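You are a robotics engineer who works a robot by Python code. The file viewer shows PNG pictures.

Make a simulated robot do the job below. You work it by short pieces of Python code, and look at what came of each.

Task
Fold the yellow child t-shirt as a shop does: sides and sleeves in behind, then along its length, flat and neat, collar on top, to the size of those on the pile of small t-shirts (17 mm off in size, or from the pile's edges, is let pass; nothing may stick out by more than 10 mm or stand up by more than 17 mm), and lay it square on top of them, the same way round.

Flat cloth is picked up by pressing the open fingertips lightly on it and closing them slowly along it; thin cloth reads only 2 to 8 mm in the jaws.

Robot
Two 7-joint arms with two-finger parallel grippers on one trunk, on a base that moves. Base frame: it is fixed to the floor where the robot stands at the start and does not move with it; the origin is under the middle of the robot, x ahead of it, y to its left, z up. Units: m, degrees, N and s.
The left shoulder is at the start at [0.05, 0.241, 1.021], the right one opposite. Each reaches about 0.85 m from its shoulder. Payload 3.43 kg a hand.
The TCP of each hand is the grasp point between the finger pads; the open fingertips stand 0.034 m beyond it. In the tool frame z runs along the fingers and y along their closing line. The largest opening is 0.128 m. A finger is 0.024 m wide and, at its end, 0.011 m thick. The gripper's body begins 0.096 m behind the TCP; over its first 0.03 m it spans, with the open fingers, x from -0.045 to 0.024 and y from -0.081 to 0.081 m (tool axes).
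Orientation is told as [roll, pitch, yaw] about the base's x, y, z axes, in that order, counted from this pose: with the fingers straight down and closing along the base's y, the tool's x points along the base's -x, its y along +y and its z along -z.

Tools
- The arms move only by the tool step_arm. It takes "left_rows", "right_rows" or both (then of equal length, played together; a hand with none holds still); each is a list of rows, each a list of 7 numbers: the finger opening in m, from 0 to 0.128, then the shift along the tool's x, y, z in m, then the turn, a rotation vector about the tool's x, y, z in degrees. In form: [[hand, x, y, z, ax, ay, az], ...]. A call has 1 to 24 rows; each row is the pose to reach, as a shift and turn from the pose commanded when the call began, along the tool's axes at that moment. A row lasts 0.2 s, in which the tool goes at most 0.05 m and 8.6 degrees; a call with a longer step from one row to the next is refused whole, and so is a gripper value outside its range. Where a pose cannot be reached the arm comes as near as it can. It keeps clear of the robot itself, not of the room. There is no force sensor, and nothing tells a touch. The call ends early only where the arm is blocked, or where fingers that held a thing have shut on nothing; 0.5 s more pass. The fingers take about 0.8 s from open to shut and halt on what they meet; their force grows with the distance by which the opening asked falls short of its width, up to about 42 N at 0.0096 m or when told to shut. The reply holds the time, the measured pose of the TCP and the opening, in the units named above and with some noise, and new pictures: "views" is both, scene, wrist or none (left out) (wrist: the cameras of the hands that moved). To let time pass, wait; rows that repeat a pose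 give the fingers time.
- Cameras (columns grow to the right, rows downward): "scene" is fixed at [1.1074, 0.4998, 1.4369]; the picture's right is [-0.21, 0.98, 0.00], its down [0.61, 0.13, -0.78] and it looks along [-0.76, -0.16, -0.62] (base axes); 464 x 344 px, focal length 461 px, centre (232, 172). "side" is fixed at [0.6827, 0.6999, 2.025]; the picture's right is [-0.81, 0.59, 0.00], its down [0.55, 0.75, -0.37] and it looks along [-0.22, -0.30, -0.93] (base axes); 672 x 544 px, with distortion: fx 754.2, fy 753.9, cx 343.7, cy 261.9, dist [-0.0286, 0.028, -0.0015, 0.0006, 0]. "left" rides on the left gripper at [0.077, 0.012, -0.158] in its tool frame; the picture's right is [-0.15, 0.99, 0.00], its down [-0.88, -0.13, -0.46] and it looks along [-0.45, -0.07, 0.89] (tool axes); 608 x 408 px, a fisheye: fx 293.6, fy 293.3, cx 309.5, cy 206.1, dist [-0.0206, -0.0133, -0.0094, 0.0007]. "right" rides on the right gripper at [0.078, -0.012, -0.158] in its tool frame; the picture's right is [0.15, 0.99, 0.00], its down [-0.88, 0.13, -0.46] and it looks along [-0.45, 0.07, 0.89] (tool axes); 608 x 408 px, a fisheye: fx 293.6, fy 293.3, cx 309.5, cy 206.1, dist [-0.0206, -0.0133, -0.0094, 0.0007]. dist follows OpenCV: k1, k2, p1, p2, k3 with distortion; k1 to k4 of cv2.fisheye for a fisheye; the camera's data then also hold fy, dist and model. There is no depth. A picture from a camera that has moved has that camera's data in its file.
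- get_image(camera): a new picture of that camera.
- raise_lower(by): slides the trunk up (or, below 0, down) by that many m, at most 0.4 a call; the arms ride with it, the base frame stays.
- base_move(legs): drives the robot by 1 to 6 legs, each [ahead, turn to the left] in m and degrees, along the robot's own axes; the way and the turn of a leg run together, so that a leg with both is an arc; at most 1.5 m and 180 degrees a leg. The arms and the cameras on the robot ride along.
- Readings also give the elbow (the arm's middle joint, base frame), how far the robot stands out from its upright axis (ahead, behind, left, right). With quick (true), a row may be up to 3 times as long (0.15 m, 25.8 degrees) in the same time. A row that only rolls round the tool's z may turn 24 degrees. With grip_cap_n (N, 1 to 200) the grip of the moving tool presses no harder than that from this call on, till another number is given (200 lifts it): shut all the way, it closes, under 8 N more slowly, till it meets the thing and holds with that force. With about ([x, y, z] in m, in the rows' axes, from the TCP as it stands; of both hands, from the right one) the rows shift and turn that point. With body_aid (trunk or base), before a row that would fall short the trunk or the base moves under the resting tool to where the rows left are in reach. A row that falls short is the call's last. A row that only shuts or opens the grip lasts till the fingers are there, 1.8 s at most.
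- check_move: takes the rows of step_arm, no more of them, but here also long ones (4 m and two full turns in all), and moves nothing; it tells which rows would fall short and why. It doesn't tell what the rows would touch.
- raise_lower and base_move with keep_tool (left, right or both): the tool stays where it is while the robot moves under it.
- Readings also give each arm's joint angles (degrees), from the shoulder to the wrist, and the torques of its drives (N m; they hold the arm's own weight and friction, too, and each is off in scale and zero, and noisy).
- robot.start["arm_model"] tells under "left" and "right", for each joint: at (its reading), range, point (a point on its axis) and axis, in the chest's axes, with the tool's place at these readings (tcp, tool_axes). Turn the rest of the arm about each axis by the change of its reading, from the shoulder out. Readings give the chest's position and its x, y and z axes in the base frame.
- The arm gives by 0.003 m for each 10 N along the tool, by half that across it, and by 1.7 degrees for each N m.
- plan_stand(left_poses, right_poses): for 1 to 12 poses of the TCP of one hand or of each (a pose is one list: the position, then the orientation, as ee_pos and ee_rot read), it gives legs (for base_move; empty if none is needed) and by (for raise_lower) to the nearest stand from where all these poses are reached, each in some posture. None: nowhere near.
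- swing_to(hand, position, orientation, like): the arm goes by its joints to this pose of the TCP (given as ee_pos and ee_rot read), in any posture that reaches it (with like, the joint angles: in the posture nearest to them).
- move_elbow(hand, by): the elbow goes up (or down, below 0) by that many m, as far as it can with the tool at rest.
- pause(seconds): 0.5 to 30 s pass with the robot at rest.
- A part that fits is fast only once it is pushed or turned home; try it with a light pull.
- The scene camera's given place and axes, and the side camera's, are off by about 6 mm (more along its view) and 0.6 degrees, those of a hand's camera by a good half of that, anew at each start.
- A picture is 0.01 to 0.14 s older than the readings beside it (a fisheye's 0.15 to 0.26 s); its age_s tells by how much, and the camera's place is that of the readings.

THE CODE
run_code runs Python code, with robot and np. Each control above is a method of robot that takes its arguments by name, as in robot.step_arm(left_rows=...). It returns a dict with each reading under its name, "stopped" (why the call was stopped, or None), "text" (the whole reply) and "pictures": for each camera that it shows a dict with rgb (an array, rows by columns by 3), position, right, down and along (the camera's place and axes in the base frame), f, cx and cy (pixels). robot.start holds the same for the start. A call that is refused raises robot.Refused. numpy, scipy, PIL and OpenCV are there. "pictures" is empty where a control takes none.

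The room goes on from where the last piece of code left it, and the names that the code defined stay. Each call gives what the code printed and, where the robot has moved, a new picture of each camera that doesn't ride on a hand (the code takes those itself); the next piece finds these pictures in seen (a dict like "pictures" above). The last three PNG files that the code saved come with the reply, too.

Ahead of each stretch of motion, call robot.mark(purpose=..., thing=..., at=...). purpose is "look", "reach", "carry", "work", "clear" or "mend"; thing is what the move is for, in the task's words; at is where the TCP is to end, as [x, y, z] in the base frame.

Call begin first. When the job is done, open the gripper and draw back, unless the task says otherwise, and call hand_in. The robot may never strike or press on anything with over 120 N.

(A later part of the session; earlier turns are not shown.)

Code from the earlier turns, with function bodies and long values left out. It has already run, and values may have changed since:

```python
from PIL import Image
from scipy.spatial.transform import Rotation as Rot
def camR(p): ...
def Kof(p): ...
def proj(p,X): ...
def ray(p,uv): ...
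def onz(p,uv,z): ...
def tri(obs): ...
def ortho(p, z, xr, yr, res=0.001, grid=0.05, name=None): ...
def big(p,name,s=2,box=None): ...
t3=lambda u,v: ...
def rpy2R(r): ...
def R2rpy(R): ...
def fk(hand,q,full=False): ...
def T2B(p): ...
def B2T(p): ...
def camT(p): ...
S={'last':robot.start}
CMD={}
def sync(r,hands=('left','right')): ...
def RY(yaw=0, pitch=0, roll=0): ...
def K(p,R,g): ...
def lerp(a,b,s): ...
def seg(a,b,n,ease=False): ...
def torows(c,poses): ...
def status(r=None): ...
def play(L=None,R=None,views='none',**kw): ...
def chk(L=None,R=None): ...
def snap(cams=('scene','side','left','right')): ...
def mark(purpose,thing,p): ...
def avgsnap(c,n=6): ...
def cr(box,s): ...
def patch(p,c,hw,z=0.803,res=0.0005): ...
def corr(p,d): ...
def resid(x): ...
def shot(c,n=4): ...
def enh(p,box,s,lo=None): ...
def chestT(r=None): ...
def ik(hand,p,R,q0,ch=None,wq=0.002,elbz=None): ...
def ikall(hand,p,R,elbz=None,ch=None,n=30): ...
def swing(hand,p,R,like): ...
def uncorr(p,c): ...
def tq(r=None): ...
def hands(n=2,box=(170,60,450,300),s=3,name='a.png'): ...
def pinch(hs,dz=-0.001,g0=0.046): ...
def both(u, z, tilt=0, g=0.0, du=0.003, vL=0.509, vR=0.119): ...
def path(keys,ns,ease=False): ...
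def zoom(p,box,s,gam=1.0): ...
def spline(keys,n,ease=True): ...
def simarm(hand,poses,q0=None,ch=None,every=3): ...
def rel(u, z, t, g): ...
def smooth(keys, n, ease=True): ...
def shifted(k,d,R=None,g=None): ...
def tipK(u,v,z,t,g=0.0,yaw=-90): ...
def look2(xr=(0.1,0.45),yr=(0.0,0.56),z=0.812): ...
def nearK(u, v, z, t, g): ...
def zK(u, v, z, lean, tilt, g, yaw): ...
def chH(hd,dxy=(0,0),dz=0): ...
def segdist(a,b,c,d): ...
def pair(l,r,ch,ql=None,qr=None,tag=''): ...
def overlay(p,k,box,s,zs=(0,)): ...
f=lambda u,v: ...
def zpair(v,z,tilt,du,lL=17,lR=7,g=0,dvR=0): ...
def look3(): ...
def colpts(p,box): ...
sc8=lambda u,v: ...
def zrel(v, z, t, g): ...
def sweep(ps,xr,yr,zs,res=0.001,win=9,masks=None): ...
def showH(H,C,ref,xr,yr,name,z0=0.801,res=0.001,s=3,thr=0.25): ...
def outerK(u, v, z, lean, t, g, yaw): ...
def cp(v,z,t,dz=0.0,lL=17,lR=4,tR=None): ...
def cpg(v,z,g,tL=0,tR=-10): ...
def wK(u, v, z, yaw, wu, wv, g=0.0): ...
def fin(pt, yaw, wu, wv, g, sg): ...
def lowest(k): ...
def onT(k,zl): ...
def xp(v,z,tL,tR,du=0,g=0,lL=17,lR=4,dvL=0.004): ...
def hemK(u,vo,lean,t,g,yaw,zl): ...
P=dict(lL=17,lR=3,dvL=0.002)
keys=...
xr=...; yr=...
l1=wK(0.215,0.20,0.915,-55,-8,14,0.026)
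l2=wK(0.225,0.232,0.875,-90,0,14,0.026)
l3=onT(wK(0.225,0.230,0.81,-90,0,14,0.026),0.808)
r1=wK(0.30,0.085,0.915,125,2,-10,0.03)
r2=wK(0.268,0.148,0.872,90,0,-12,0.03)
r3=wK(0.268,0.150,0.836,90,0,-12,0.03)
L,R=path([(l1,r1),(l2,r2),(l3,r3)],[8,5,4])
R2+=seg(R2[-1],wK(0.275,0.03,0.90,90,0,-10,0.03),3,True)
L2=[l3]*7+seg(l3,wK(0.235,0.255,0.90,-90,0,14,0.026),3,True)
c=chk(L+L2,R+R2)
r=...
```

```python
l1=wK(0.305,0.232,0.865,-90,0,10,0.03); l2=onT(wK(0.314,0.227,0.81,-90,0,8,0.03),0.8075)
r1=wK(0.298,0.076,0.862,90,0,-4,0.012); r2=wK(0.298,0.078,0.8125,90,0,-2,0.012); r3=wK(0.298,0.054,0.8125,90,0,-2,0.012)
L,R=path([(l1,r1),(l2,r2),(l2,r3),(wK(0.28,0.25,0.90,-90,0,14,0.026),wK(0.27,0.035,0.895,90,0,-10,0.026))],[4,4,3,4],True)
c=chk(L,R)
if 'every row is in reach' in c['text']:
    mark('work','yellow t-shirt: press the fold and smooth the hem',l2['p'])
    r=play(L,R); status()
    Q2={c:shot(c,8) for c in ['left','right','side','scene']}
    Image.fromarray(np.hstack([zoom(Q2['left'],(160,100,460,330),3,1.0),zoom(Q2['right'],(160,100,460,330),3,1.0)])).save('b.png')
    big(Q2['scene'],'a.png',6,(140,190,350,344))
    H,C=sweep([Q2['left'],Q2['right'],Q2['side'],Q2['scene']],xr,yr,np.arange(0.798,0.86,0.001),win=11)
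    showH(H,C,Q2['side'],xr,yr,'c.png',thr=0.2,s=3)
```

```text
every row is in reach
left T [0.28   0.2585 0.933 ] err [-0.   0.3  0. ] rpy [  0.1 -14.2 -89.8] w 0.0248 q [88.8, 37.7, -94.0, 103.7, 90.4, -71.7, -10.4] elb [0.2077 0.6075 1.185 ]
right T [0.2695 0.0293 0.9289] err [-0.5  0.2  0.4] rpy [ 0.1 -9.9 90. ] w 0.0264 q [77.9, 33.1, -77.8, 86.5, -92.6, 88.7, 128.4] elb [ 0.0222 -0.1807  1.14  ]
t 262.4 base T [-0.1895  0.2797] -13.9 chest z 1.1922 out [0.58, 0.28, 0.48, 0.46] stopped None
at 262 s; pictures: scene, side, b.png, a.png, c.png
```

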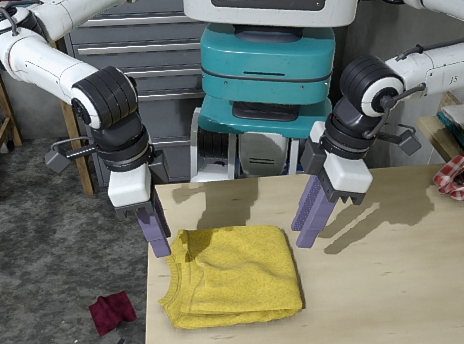

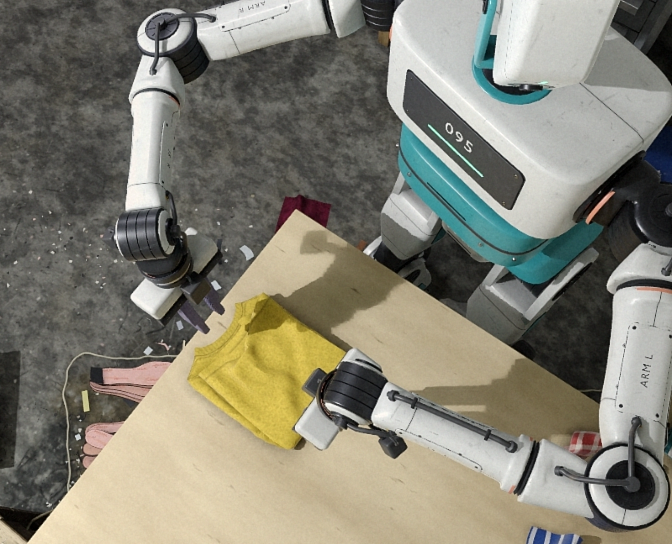

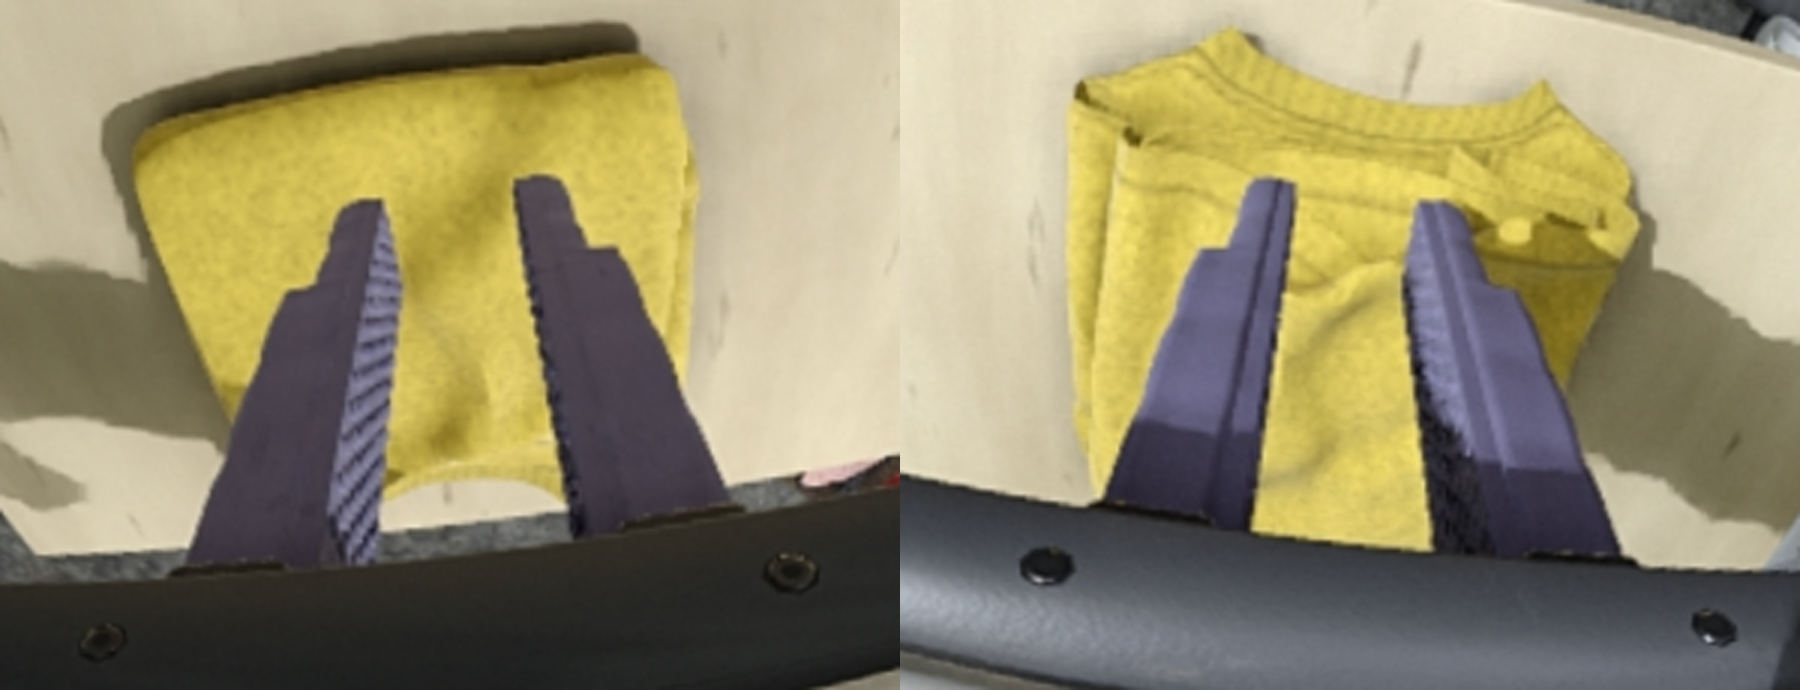

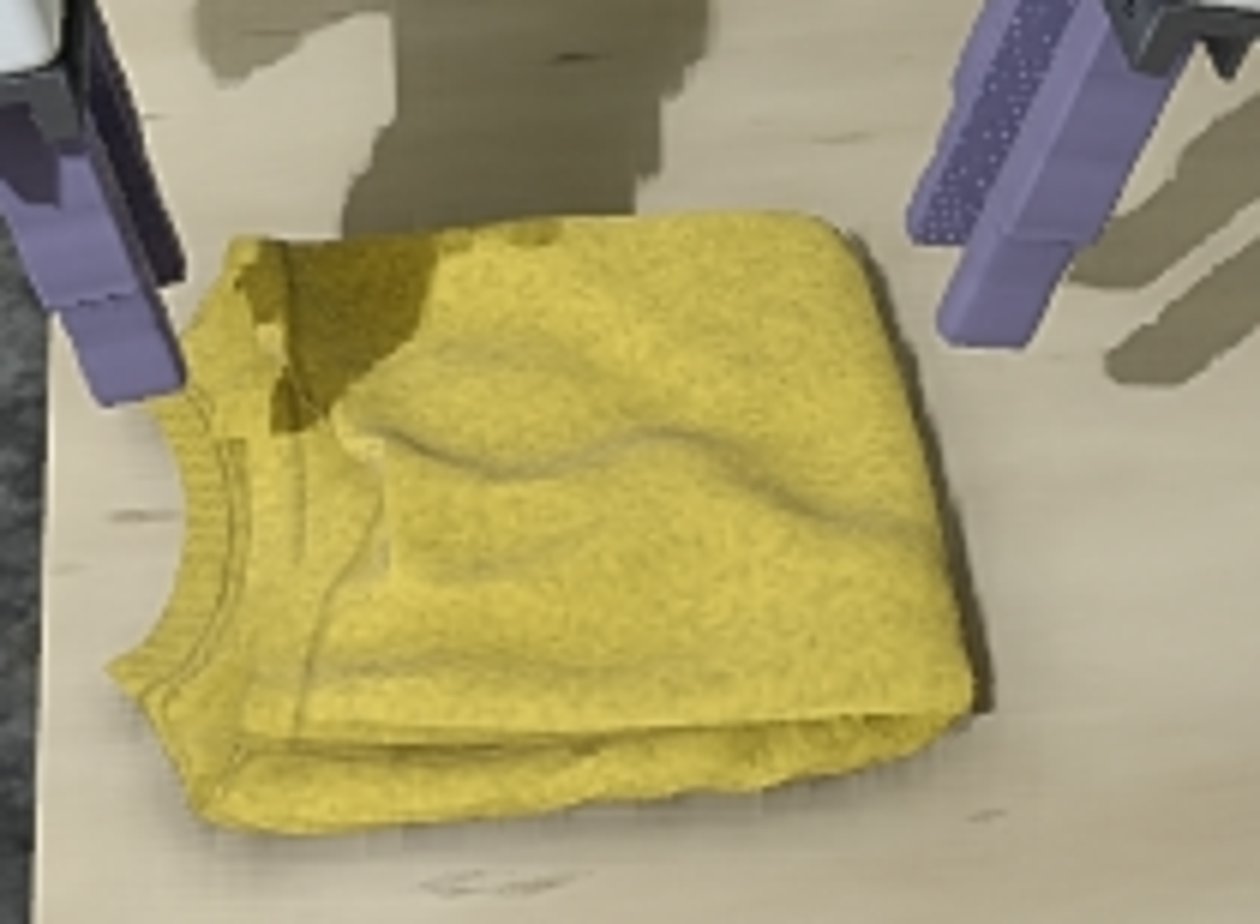

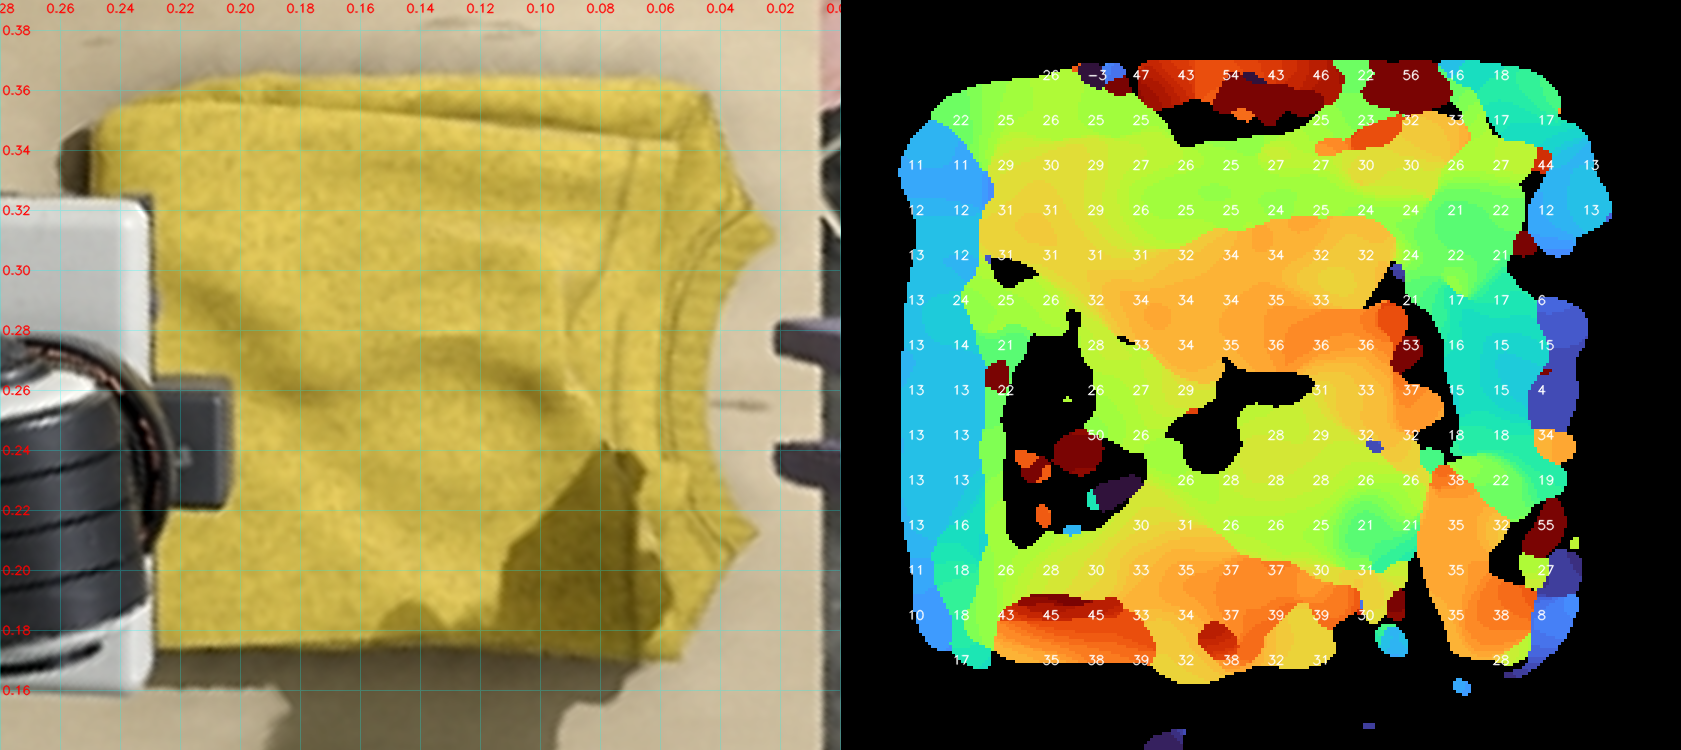

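```python
c0,_=chestT(); print(c0)
def pK(u,v,z,pit,g,hand,az=0,sp=0):
    # fingertip centre; pit>0: wrist away from the robot side; az: heading of the hand's plane; sp: splay outward
    s=1 if hand=='left' else -1
    R=Rot.from_euler('z',az,degrees=True).as_matrix()@Rot.from_euler('y',pit,degrees=True).as_matrix()@Rot.from_euler('x',-s*sp,degrees=True).as_matrix()@RY(-90*s)
    return K(np.array([u,v,z])-R[:,2]*0.034,R,g)
print(np.allclose(pK(0,0,0,20,0,'left')['R'],wK(0,0,0,-90,20,0)['R']), np.allclose(pK(0,0,0,0,0,'left',0,10)['R'],wK(0,0,0,-90,0,10)['R']))
def at(u,v,hd,dz=0): return (np.array([u,v,c0[2]+dz]),Rot.from_euler('z',hd,degrees=True).as_matrix())
for bu in (-0.50,-0.55):
  for dz in (0,-0.1):
    ql=np.array(S['last']['left_joint angles']); qr=np.array(S['last']['right_joint angles'])
    for (u,z,pit) in [(0.05,0.81,0),(-0.02,0.9,-30),(-0.08,0.87,-60),(-0.09,0.81,-90),(0,0.81,-90),(0.0,0.88,-50),(0.0,0.93,-10)]:
        ql,qr=pair(pK(u,0.33,z,pit,0,'left',0,10),pK(u,0.235,z,pit,0,'right',0,10),at(bu,0.285,0,dz),ql,qr,f'{bu} {dz} {pit}')
```

```text
[-0.1899  0.2776  1.1922]
True True
-0.5 0 0 L [ 80.  16. -96.  66.  91. -71. -41.] 0.0 R [  72.   16.  -82.   66. -100.   78.  138.] 0.0 gap 0.186
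-0.5 0 -30 L [ 80.  32. -92. 120.  49. -77.  -1.] 0.0 R [  68.   33.  -80.  121. -135.   85.  172.] 0.0 gap 0.186
-0.5 0 -60 L [  64.   27. -115.  133.  -12.  -98.   20.] 0.0 R [  56.   36.  -83.  136. -164.   89.  172.] 0.0485 gap 0.204
-0.5 0 -90 L [  49.   14. -136.  100.  -48. -110.   34.] 0.0 R [  69.   34.  -97.  131. -164.   84.  172.] 0.1287 gap 0.213
-0.5 0 -90 L [  56.   15. -131.   93.  -42.  -97.   39.] 0.0 R [  71.   33.  -98.  116. -164.   69.  172.] 0.1058 gap 0.213
-0.5 0 -50 L [  81.   30. -111.  124.   16.  -77.   18.] 0.0 R [  57.   34.  -82.  124. -164.   81.  172.] 0.01 gap 0.19
-0.5 0 -10 L [ 83.  27. -81.  98.  79. -83. -21.] 0.0 R [  67.   23.  -61.   98. -114.   98.  154.] 0.0 gap 0.186
-0.5 -0.1 0 L [ 89.  18. -92.  70.  96. -80. -38.] 0.0 R [ 81.  18. -78.  71. -95.  88. 142.] 0.0 gap 0.186
-0.5 -0.1 -30 L [ 94.  33. -87. 121.  66. -82.  -2.] 0.0 R [  81.   32.  -73.  122. -119.   92.  172.] 0.0 gap 0.186
-0.5 -0.1 -60 L [  82.   24. -109.  144.   10. -105.   23.] 0.003 R [  60.   30.  -77.  144. -164.  104.  172.] 0.0267 gap 0.191
-0.5 -0.1 -90 L [  59.   18. -133.  122.  -46. -115.   22.] 0.0 R [  73.   34.  -90.  144. -164.   97.  172.] 0.115 gap 0.213
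-0.5 -0.1 -90 L [  66.   21. -127.  113.  -39. -100.   28.] 0.0 R [  76.   37.  -92.  130. -164.   80.  172.] 0.0945 gap 0.212
-0.5 -0.1 -50 L [ 85.  33. -95. 131.  32. -85.   8.] 0.0 R [  65.   32.  -75.  131. -155.   93.  172.] 0.0 gap 0.186
-0.5 -0.1 -10 L [ 88.  24. -70.  95.  84. -97. -22.] 0.0 R [  76.   19.  -53.   95. -108.  110.  155.] 0.0 gap 0.186
-0.55 0 0 L [ 79.   6. -93.  43.  94. -73. -54.] 0.0 R [ 75.   7. -81.  44. -97.  78. 125.] 0.0 gap 0.186
-0.55 0 -30 L [ 78.  31. -88. 110.  51. -74. -10.] 0.0 R [  69.   31.  -77.  110. -133.   80.  165.] 0.0 gap 0.186
-0.55 0 -60 L [  61.   31. -106.  127.   -9.  -87.   13.] 0.0 R [  59.   36.  -85.  129. -164.   82.  172.] 0.0387 gap 0.201
-0.55 0 -90 L [  48.   19. -126.   97.  -51.  -98.   32.] 0.0 R [  70.   34.  -98.  123. -164.   76.  172.] 0.1154 gap 0.213
-0.55 0 -90 L [  53.   18. -122.   86.  -46.  -85.   38.] 0.0 R [  72.   31.  -99.  106. -164.   61.  172.] 0.095 gap 0.213
-0.55 0 -50 L [  79.   30. -106.  115.   19.  -70.   11.] 0.0 R [  60.   33.  -83.  115. -164.   74.  172.] 0.0033 gap 0.187
-0.55 0 -10 L [ 82.  23. -78.  85.  78. -84. -30.] 0.0 R [  71.   20.  -62.   85. -114.   95.  146.] 0.0 gap 0.186
-0.55 -0.1 0 L [ 88.   9. -90.  50.  97. -82. -50.] 0.0 R [ 83.  10. -78.  51. -94.  87. 130.] 0.0 gap 0.186
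-0.55 -0.1 -30 L [ 92.  31. -85. 111.  66. -79. -11.] 0.0 R [  82.   30.  -74.  111. -119.   87.  164.] 0.0 gap 0.186
-0.55 -0.1 -60 L [  79.   30. -102.  138.   10.  -95.   14.] 0.0 R [  63.   34.  -78.  138. -164.   95.  172.] 0.0184 gap 0.193
-0.55 -0.1 -90 L [  65.   19. -131.  118.  -40. -108.   27.] 0.0 R [  75.   36.  -91.  137. -164.   88.  172.] 0.1035 gap 0.212
-0.55 -0.1 -90 L [  71.   20. -127.  107.  -34.  -93.   33.] 0.0 R [  78.   35.  -94.  120. -164.   72.  172.] 0.0843 gap 0.212
-0.55 -0.1 -50 L [  92.   32. -101.  121.   35.  -74.    7.] 0.0 R [  73.   33.  -80.  122. -151.   82.  172.] 0.0 gap 0.186
-0.55 -0.1 -10 L [ 93.  21. -76.  82.  87. -92. -31.] 0.0 R [  83.   18.  -60.   82. -105.  102.  147.] 0.0 gap 0.186
at 262 s; pictures: none, as the robot has not moved
```

```python
k=pK(0,0.235,0.81,-90,0,'right',0,10)
o=ikall('right',k['p'],k['R'],elbz=1.0,ch=at(-0.52,0.285,0,-0.05),n=20)
print()
k=wK(0.207,0.082,0.90,90,0,-6,0.012)
o=ikall('right',k['p'],k['R'],elbz=1.15,n=20)
```

```text
right [  64.   18. -131.  102.  -38.  -97.   37.] elbow [-0.21 -0.04  1.  ]

right [ 80.  34. -83. 104. -94.  89. 146.] elbow [ 0.02 -0.18  1.15]
right [ 80.  34. -82. 104.  86. -89. -34.] elbow [ 0.02 -0.18  1.15]
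at 262 s; pictures: none, as the robot has not moved
```

```python
k=wK(0.207,0.075,0.915,90,0,-6,0.026)
mark('reach','yellow t-shirt: near hem corner',k['p'])
try:
    r=swing('right',k['p'],k['R'],[80,34,-82,104,86,-89,-34]); print(r['text'][:300]); status()
except robot.Refused as e: print('refused',e)
```

```text
t: 267.1
left_ee_pos: [0.5863, 0.5045, 0.9328]
left_ee_rot: [0.1, -14.1, -71.2]
left_gripper_width: 0.0248
left_joint angles: [88.8, 37.7, -94.0, 103.7, 90.4, -71.7, -10.4]
left_joint torques: [13.6, 1.18, 6.87, 0.79, 0.05, 0.44, 0.06]
left_elbow: [0.406, 0.812, 1.185]
right_ee_pos: [0.5769, 0.3033,
left T [0.2799 0.2584 0.9328] err [-0.1  0.2 -0.2] rpy [  0.1 -14.1 -89.9] w 0.0248 q [88.8, 37.7, -94.0, 103.7, 90.4, -71.7, -10.4] elb [0.2077 0.6075 1.185 ]
right T [0.2065 0.0708 0.9492] err [0. 0. 0.] rpy [ 0.2 -6.1 90. ] w 0.0264 q [80.7, 34.6, -79.9, 104.1, 87.4, -91.6, -35.0] elb [ 0.0194 -0.186   1.152 ]
t 267.1 base T [-0.1895  0.2797] -13.9 chest z 1.1917 out [0.52, 0.28, 0.48, 0.46] stopped None
at 267 s; pictures: scene, side
```

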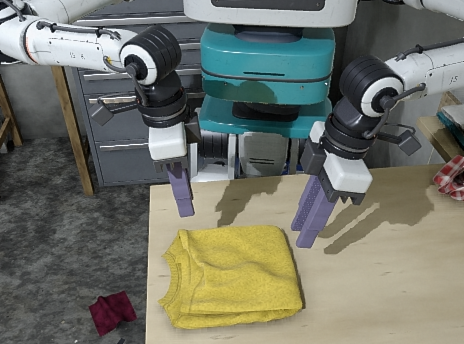

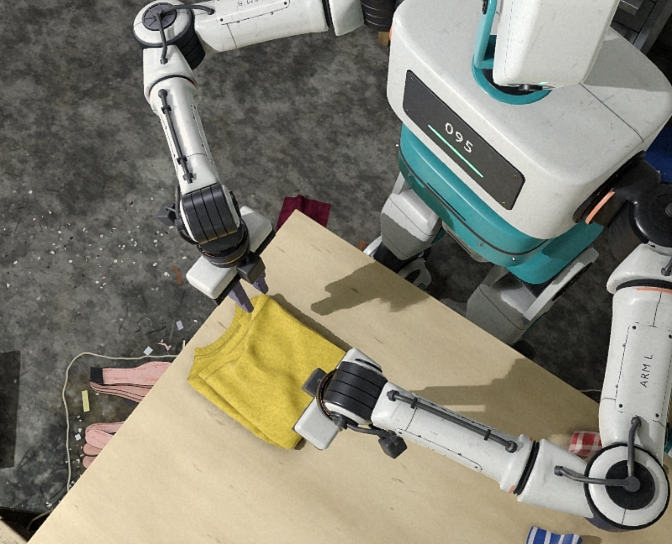

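```python
mark('reach','yellow t-shirt: near hem corner',[0.207,0.08,0.85])
r=robot.base_move(legs=[[-0.07,13.9]]); sync(r); status()
l1=wK(0.31,0.212,0.872,-90,-3,12,0.03); l2=onT(wK(0.31,0.208,0.81,-90,-3,12,0.03),0.8065)
r1=wK(0.205,0.082,0.868,90,0,-4,0.018); r2=wK(0.205,0.082,0.8125,90,0,-2,0.018); r3=wK(0.205,0.054,0.8115,90,0,-2,0.018)
r4=wK(0.225,0.06,0.862,90,0,-5,0.024); r5=wK(0.295,0.098,0.862,90,-1,-9,0.036); r6=onT(wK(0.30,0.098,0.81,90,-1,-10,0.036),0.8075)
L,R=path([(l1,r1),(l2,r2),(l2,r3),(l2,r4),(l2,r5),(l2,r6)],[6,4,3,2,3,4],True)
c=chk(L,R)
if 'every row is in reach' in c['text']:
    mark('work','yellow t-shirt: smooth the hem and hold it down',r6['p'])
    r=play(L,R); status(); tq()
    Q2={c:shot(c,4) for c in ['left','right','side','scene']}
    Image.fromarray(np.hstack([zoom(Q2['left'],(160,70,460,300),3,1.0),zoom(Q2['right'],(160,70,460,300),3,1.0)])).save('b.png')
    big(Q2['scene'],'a.png',6,(140,190,350,344))
```

```text
left T [0.2017 0.3818 0.9332] err [0. 0. 0.] rpy [  0.1 -14.1 -75.7] w 0.0248 q [88.8, 37.7, -93.9, 103.7, 90.5, -71.8, -10.4] elb [0.0466 0.7021 1.185 ]
right T [0.176  0.1825 0.9487] err [0. 0. 0.] rpy [  0.2  -6.1 104.1] w 0.0264 q [80.7, 34.5, -79.9, 104.2, 87.3, -91.5, -34.9] elb [ 0.0567 -0.1132  1.152 ]
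t 268.7 base T [-0.2593  0.2845] 0.3 chest z 1.1917 out [0.52, 0.28, 0.48, 0.46] stopped None
every row is in reach
left T [0.3074 0.2147 0.8455] err [-0.9 -0.4  1.9] rpy [  3.2 -12.  -90.3] w 0.0277 q [78.8, -6.1, -94.3, 43.3, 90.1, -68.7, -41.6] elb [0.0895 0.4765 1.131 ]
right T [0.2991 0.0925 0.8448] err [-0.3  0.4  1.2] rpy [ -1.  -10.3  89.9] w 0.0363 q [71.8, 34.8, -80.8, 72.2, 84.0, -77.3, -53.9] elb [ 0.0469 -0.1141  1.112 ]
t 273.5 base T [-0.2596  0.2845] 0.3 chest z 1.1916 out [0.63, 0.28, 0.3, 0.47] stopped None
tq [14.6, -0.37, 3.98, 0.69, 0.1, 0.44, -0.02] [13.55, 1.96, 5.12, -0.01, -0.14, 0.19, -0.01]
at 274 s; pictures: scene, side, b.png, a.png
```

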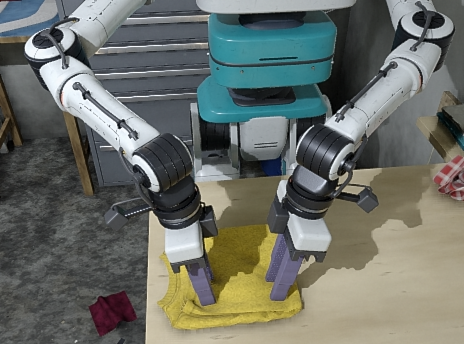

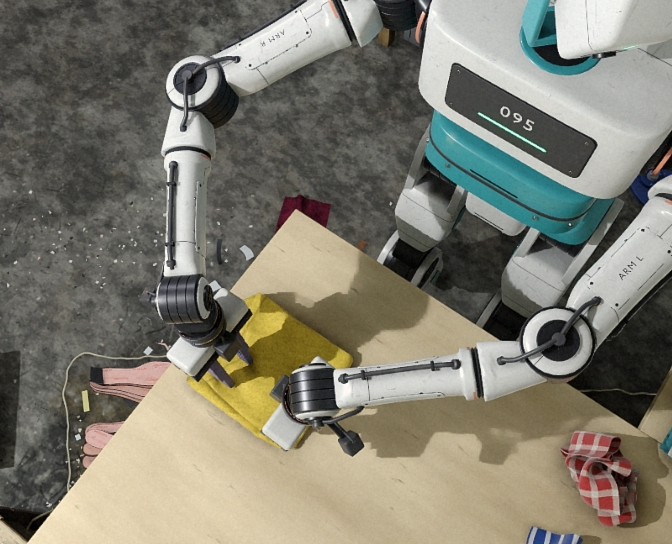

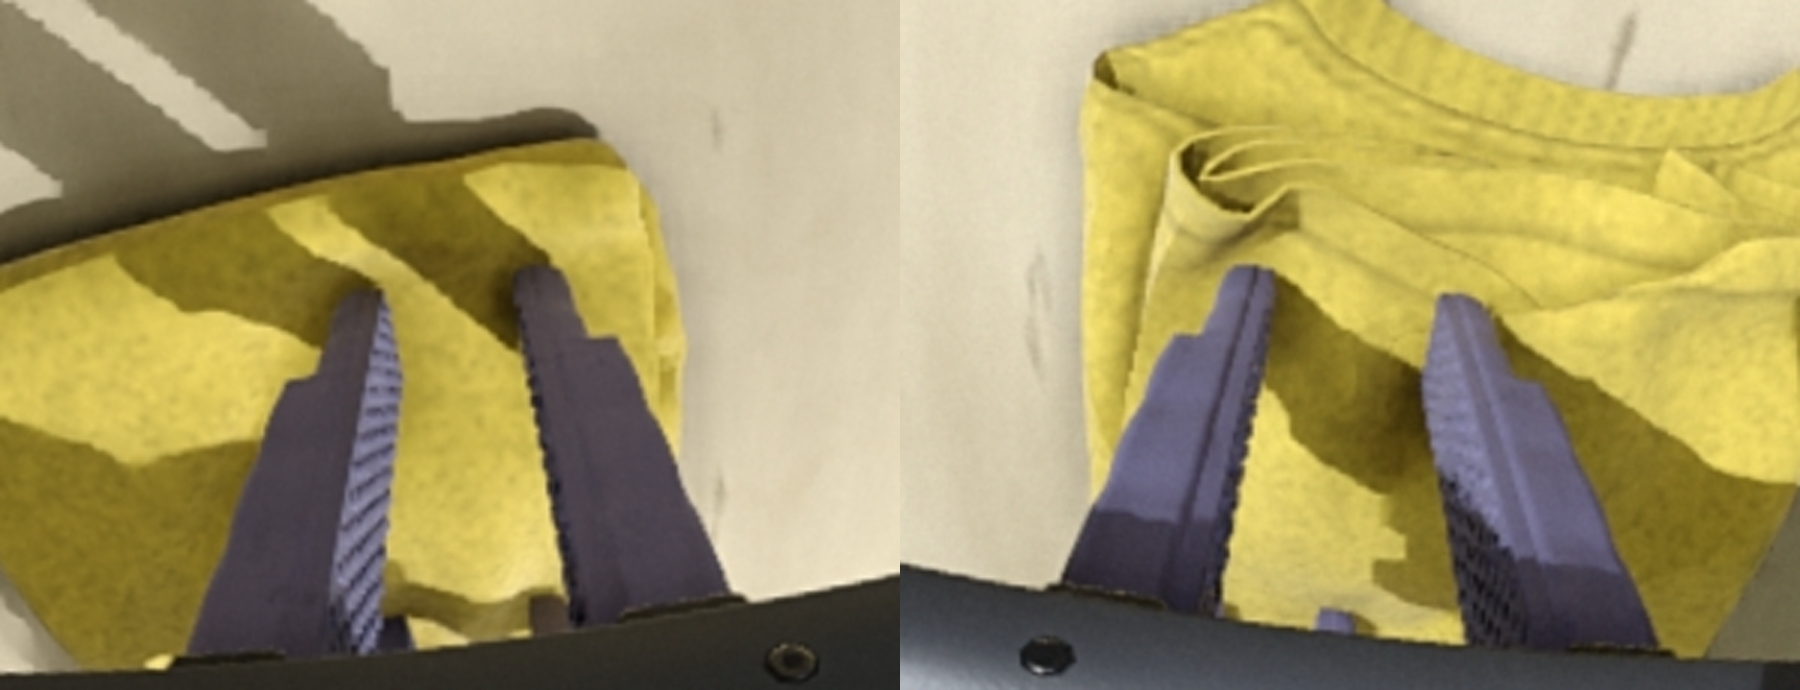

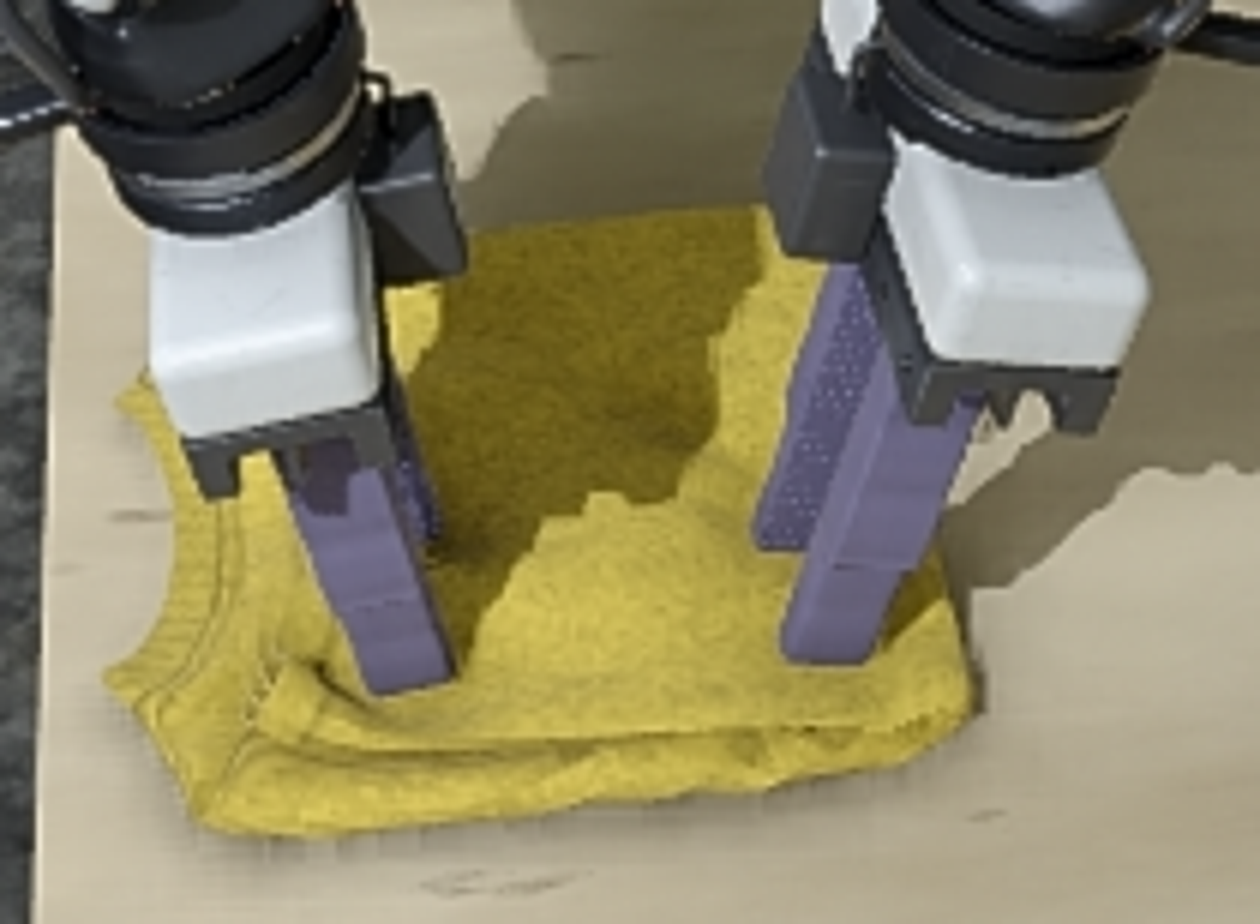

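```python
def rigid(k,ctr,d,ang):
    Rz=Rot.from_euler('z',ang,degrees=True).as_matrix(); ctr=np.array([ctr[0],ctr[1],0])
    return K(ctr+Rz@(k['p']-ctr)+np.array(d),Rz@k['R'],k['g'])
l=rigid(CMD['left'],(0.3,0.15),[-0.05,0.12,0.0006],2); r_=rigid(CMD['right'],(0.3,0.15),[-0.05,0.12,0.0002],2)
L,R=path([(l,r_)],[9],True)
c=chk(L,R)
if 'every row is in reach' in c['text']:
    mark('carry','folded yellow t-shirt: slide to the table edge',l['p'])
    r=play(L,R); status()
    Q3={c:shot(c,4) for c in ['left','right','side','scene']}
    Image.fromarray(np.hstack([zoom(Q3['left'],(160,70,460,300),3,1.0),zoom(Q3['right'],(160,70,460,300),3,1.0)])).save('b.png')
    big(Q3['scene'],'a.png',6,(210,170,420,324)); ortho(Q3['side'],0.82,(0.08,0.36),(0.10,0.42),res=0.0003,grid=0.02,name='c.png')
```

```text
every row is in reach
left T [0.2554 0.3353 0.8457] err [-0.6  0.   1.5] rpy [  3.1 -12.2 -88.7] w 0.0281 q [80.4, 22.4, -97.2, 81.5, 86.1, -65.9, -29.4] elb [0.0788 0.6289 1.14  ]
right T [0.2509 0.2122 0.8449] err [-0.6  0.1  1.1] rpy [ -1.1 -10.1  91.9] w 0.0363 q [71.7, 25.4, -83.8, 82.0, 79.0, -77.2, -36.0] elb [ 0.0677 -0.0683  1.104 ]
t 275.9 base T [-0.2595  0.2845] 0.3 chest z 1.1919 out [0.58, 0.28, 0.41, 0.42] stopped None
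at 277 s; pictures: scene, side, b.png, a.png, c.png
```

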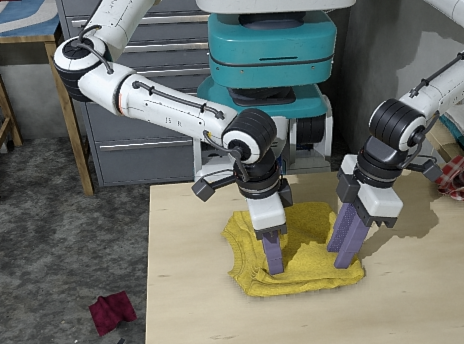

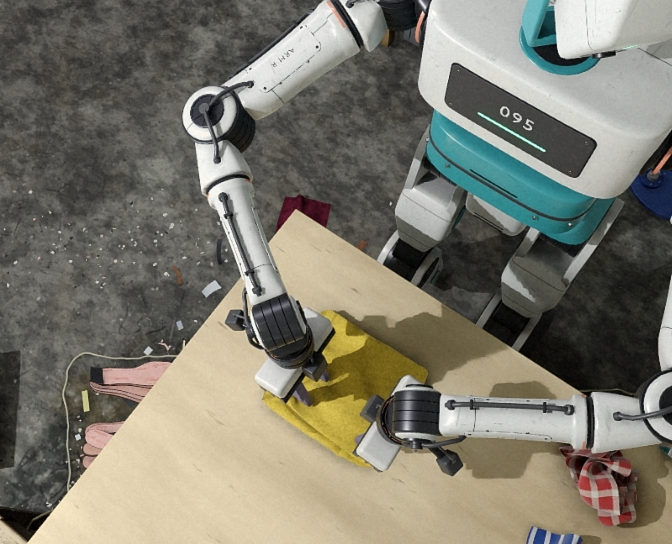

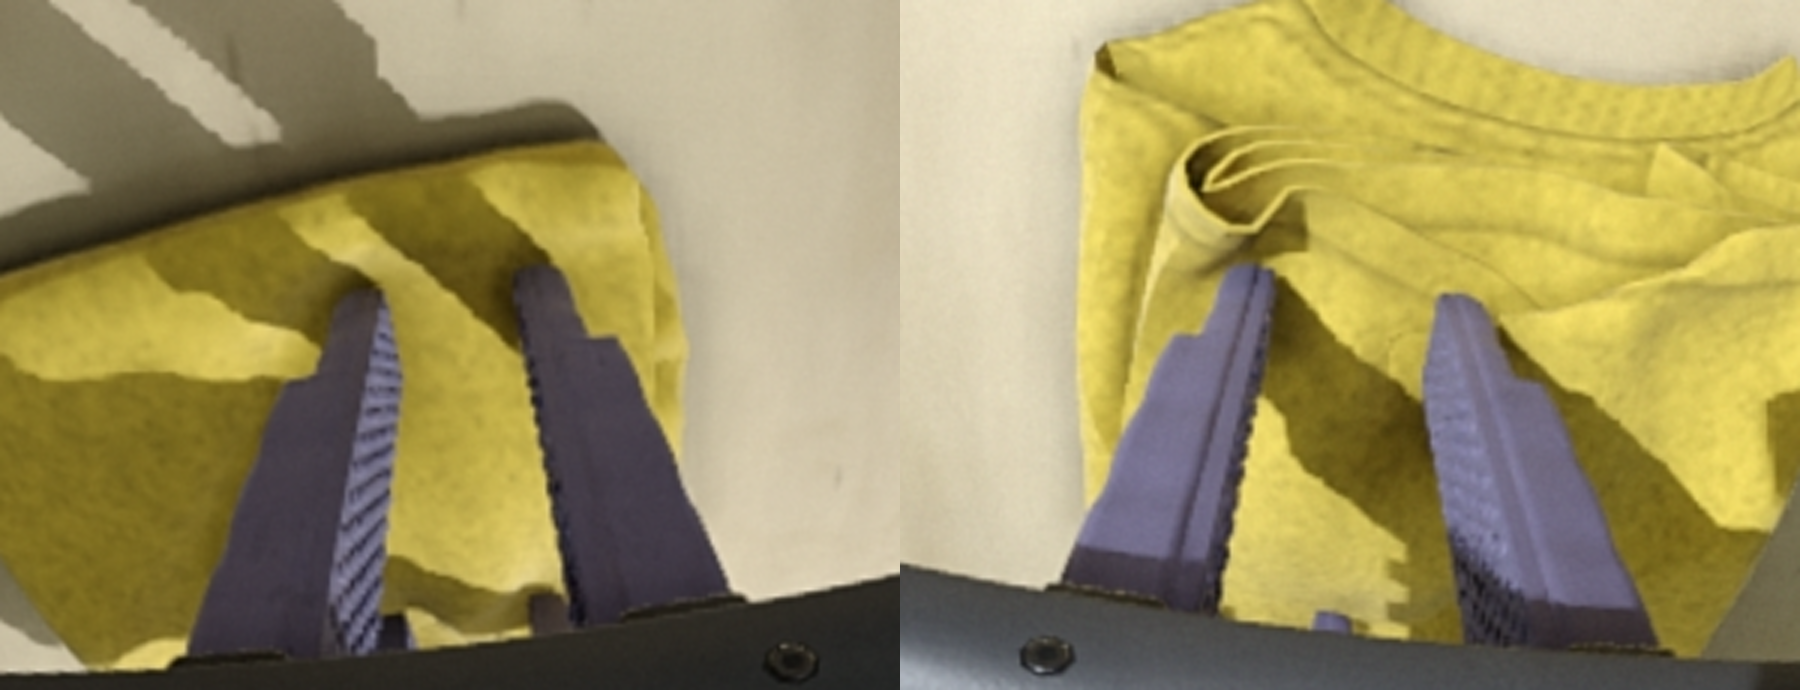

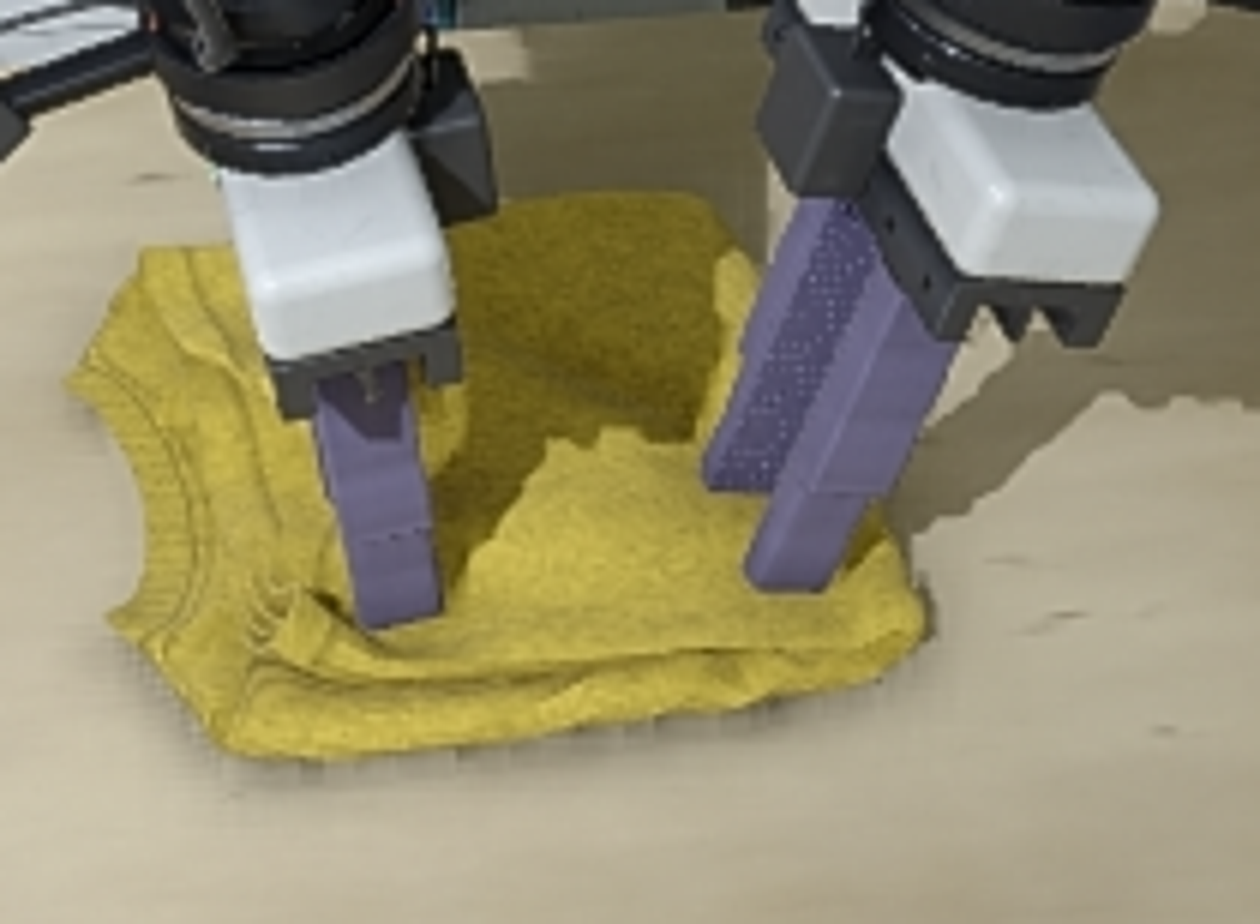

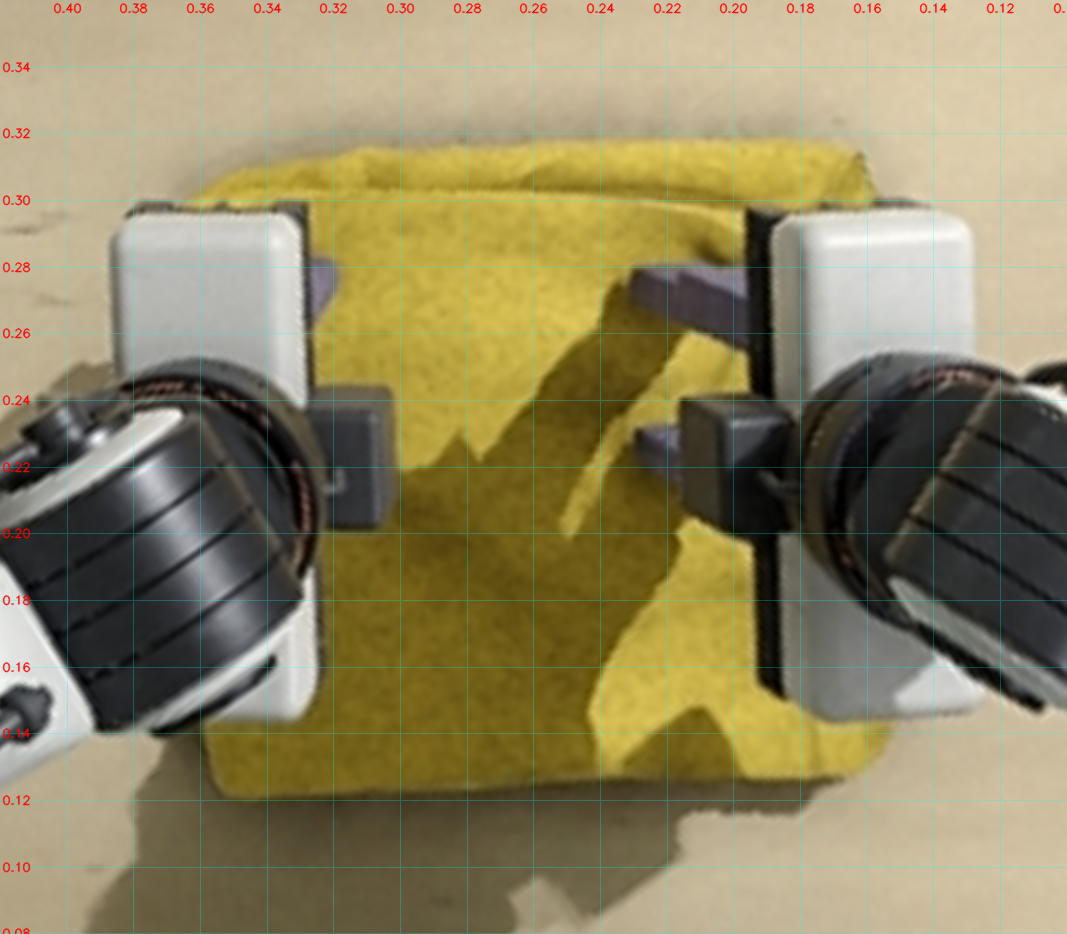

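```python
mark('carry','folded yellow t-shirt: slide to the table edge',[0.048,0.335,0.845])
r=robot.base_move(legs=[[-0.206,0]]); print(r['stopped'],r['text'][-200:]); sync(r); status()
Q4={c:shot(c,4) for c in ['left','right','side','scene']}
Image.fromarray(np.hstack([zoom(Q4['left'],(160,70,460,300),3,1.0),zoom(Q4['right'],(160,70,460,300),3,1.0)])).save('b.png')
big(Q4['scene'],'a.png',6,(190,110,400,264)); ortho(Q4['side'],0.82,(-0.13,0.15),(0.10,0.42),res=0.0003,grid=0.02,name='c.png')
```

```text
None y, heading: [-0.1319, 0.2856, 18.9]
stands out: [0.58, 0.28, 0.4, 0.42]
chest position: [-0.1276, 0.2906, 1.192]
chest axes: [[0.9453, 0.3263, 0.0009], [-0.3263, 0.9453, 0.0], [-0.0009, -0.0003, 1.0]]
left T [0.0496 0.3341 0.8457] err [0. 0. 0.] rpy [  2.9 -12.1 -88.6] w 0.0277 q [80.4, 22.3, -97.2, 81.4, 86.2, -66.1, -29.3] elb [-0.1264  0.6277  1.14  ]
right T [0.0451 0.211  0.845 ] err [0. 0. 0.] rpy [ -0.9 -10.2  91.9] w 0.0363 q [71.7, 25.4, -83.7, 81.9, 79.2, -77.2, -36.1] elb [-0.1376 -0.0696  1.103 ]
t 278.6 base T [-0.4705  0.2813] 0.2 chest z 1.192 out [0.58, 0.28, 0.4, 0.42] stopped None
at 279 s; pictures: scene, side, b.png, a.png, c.png
```

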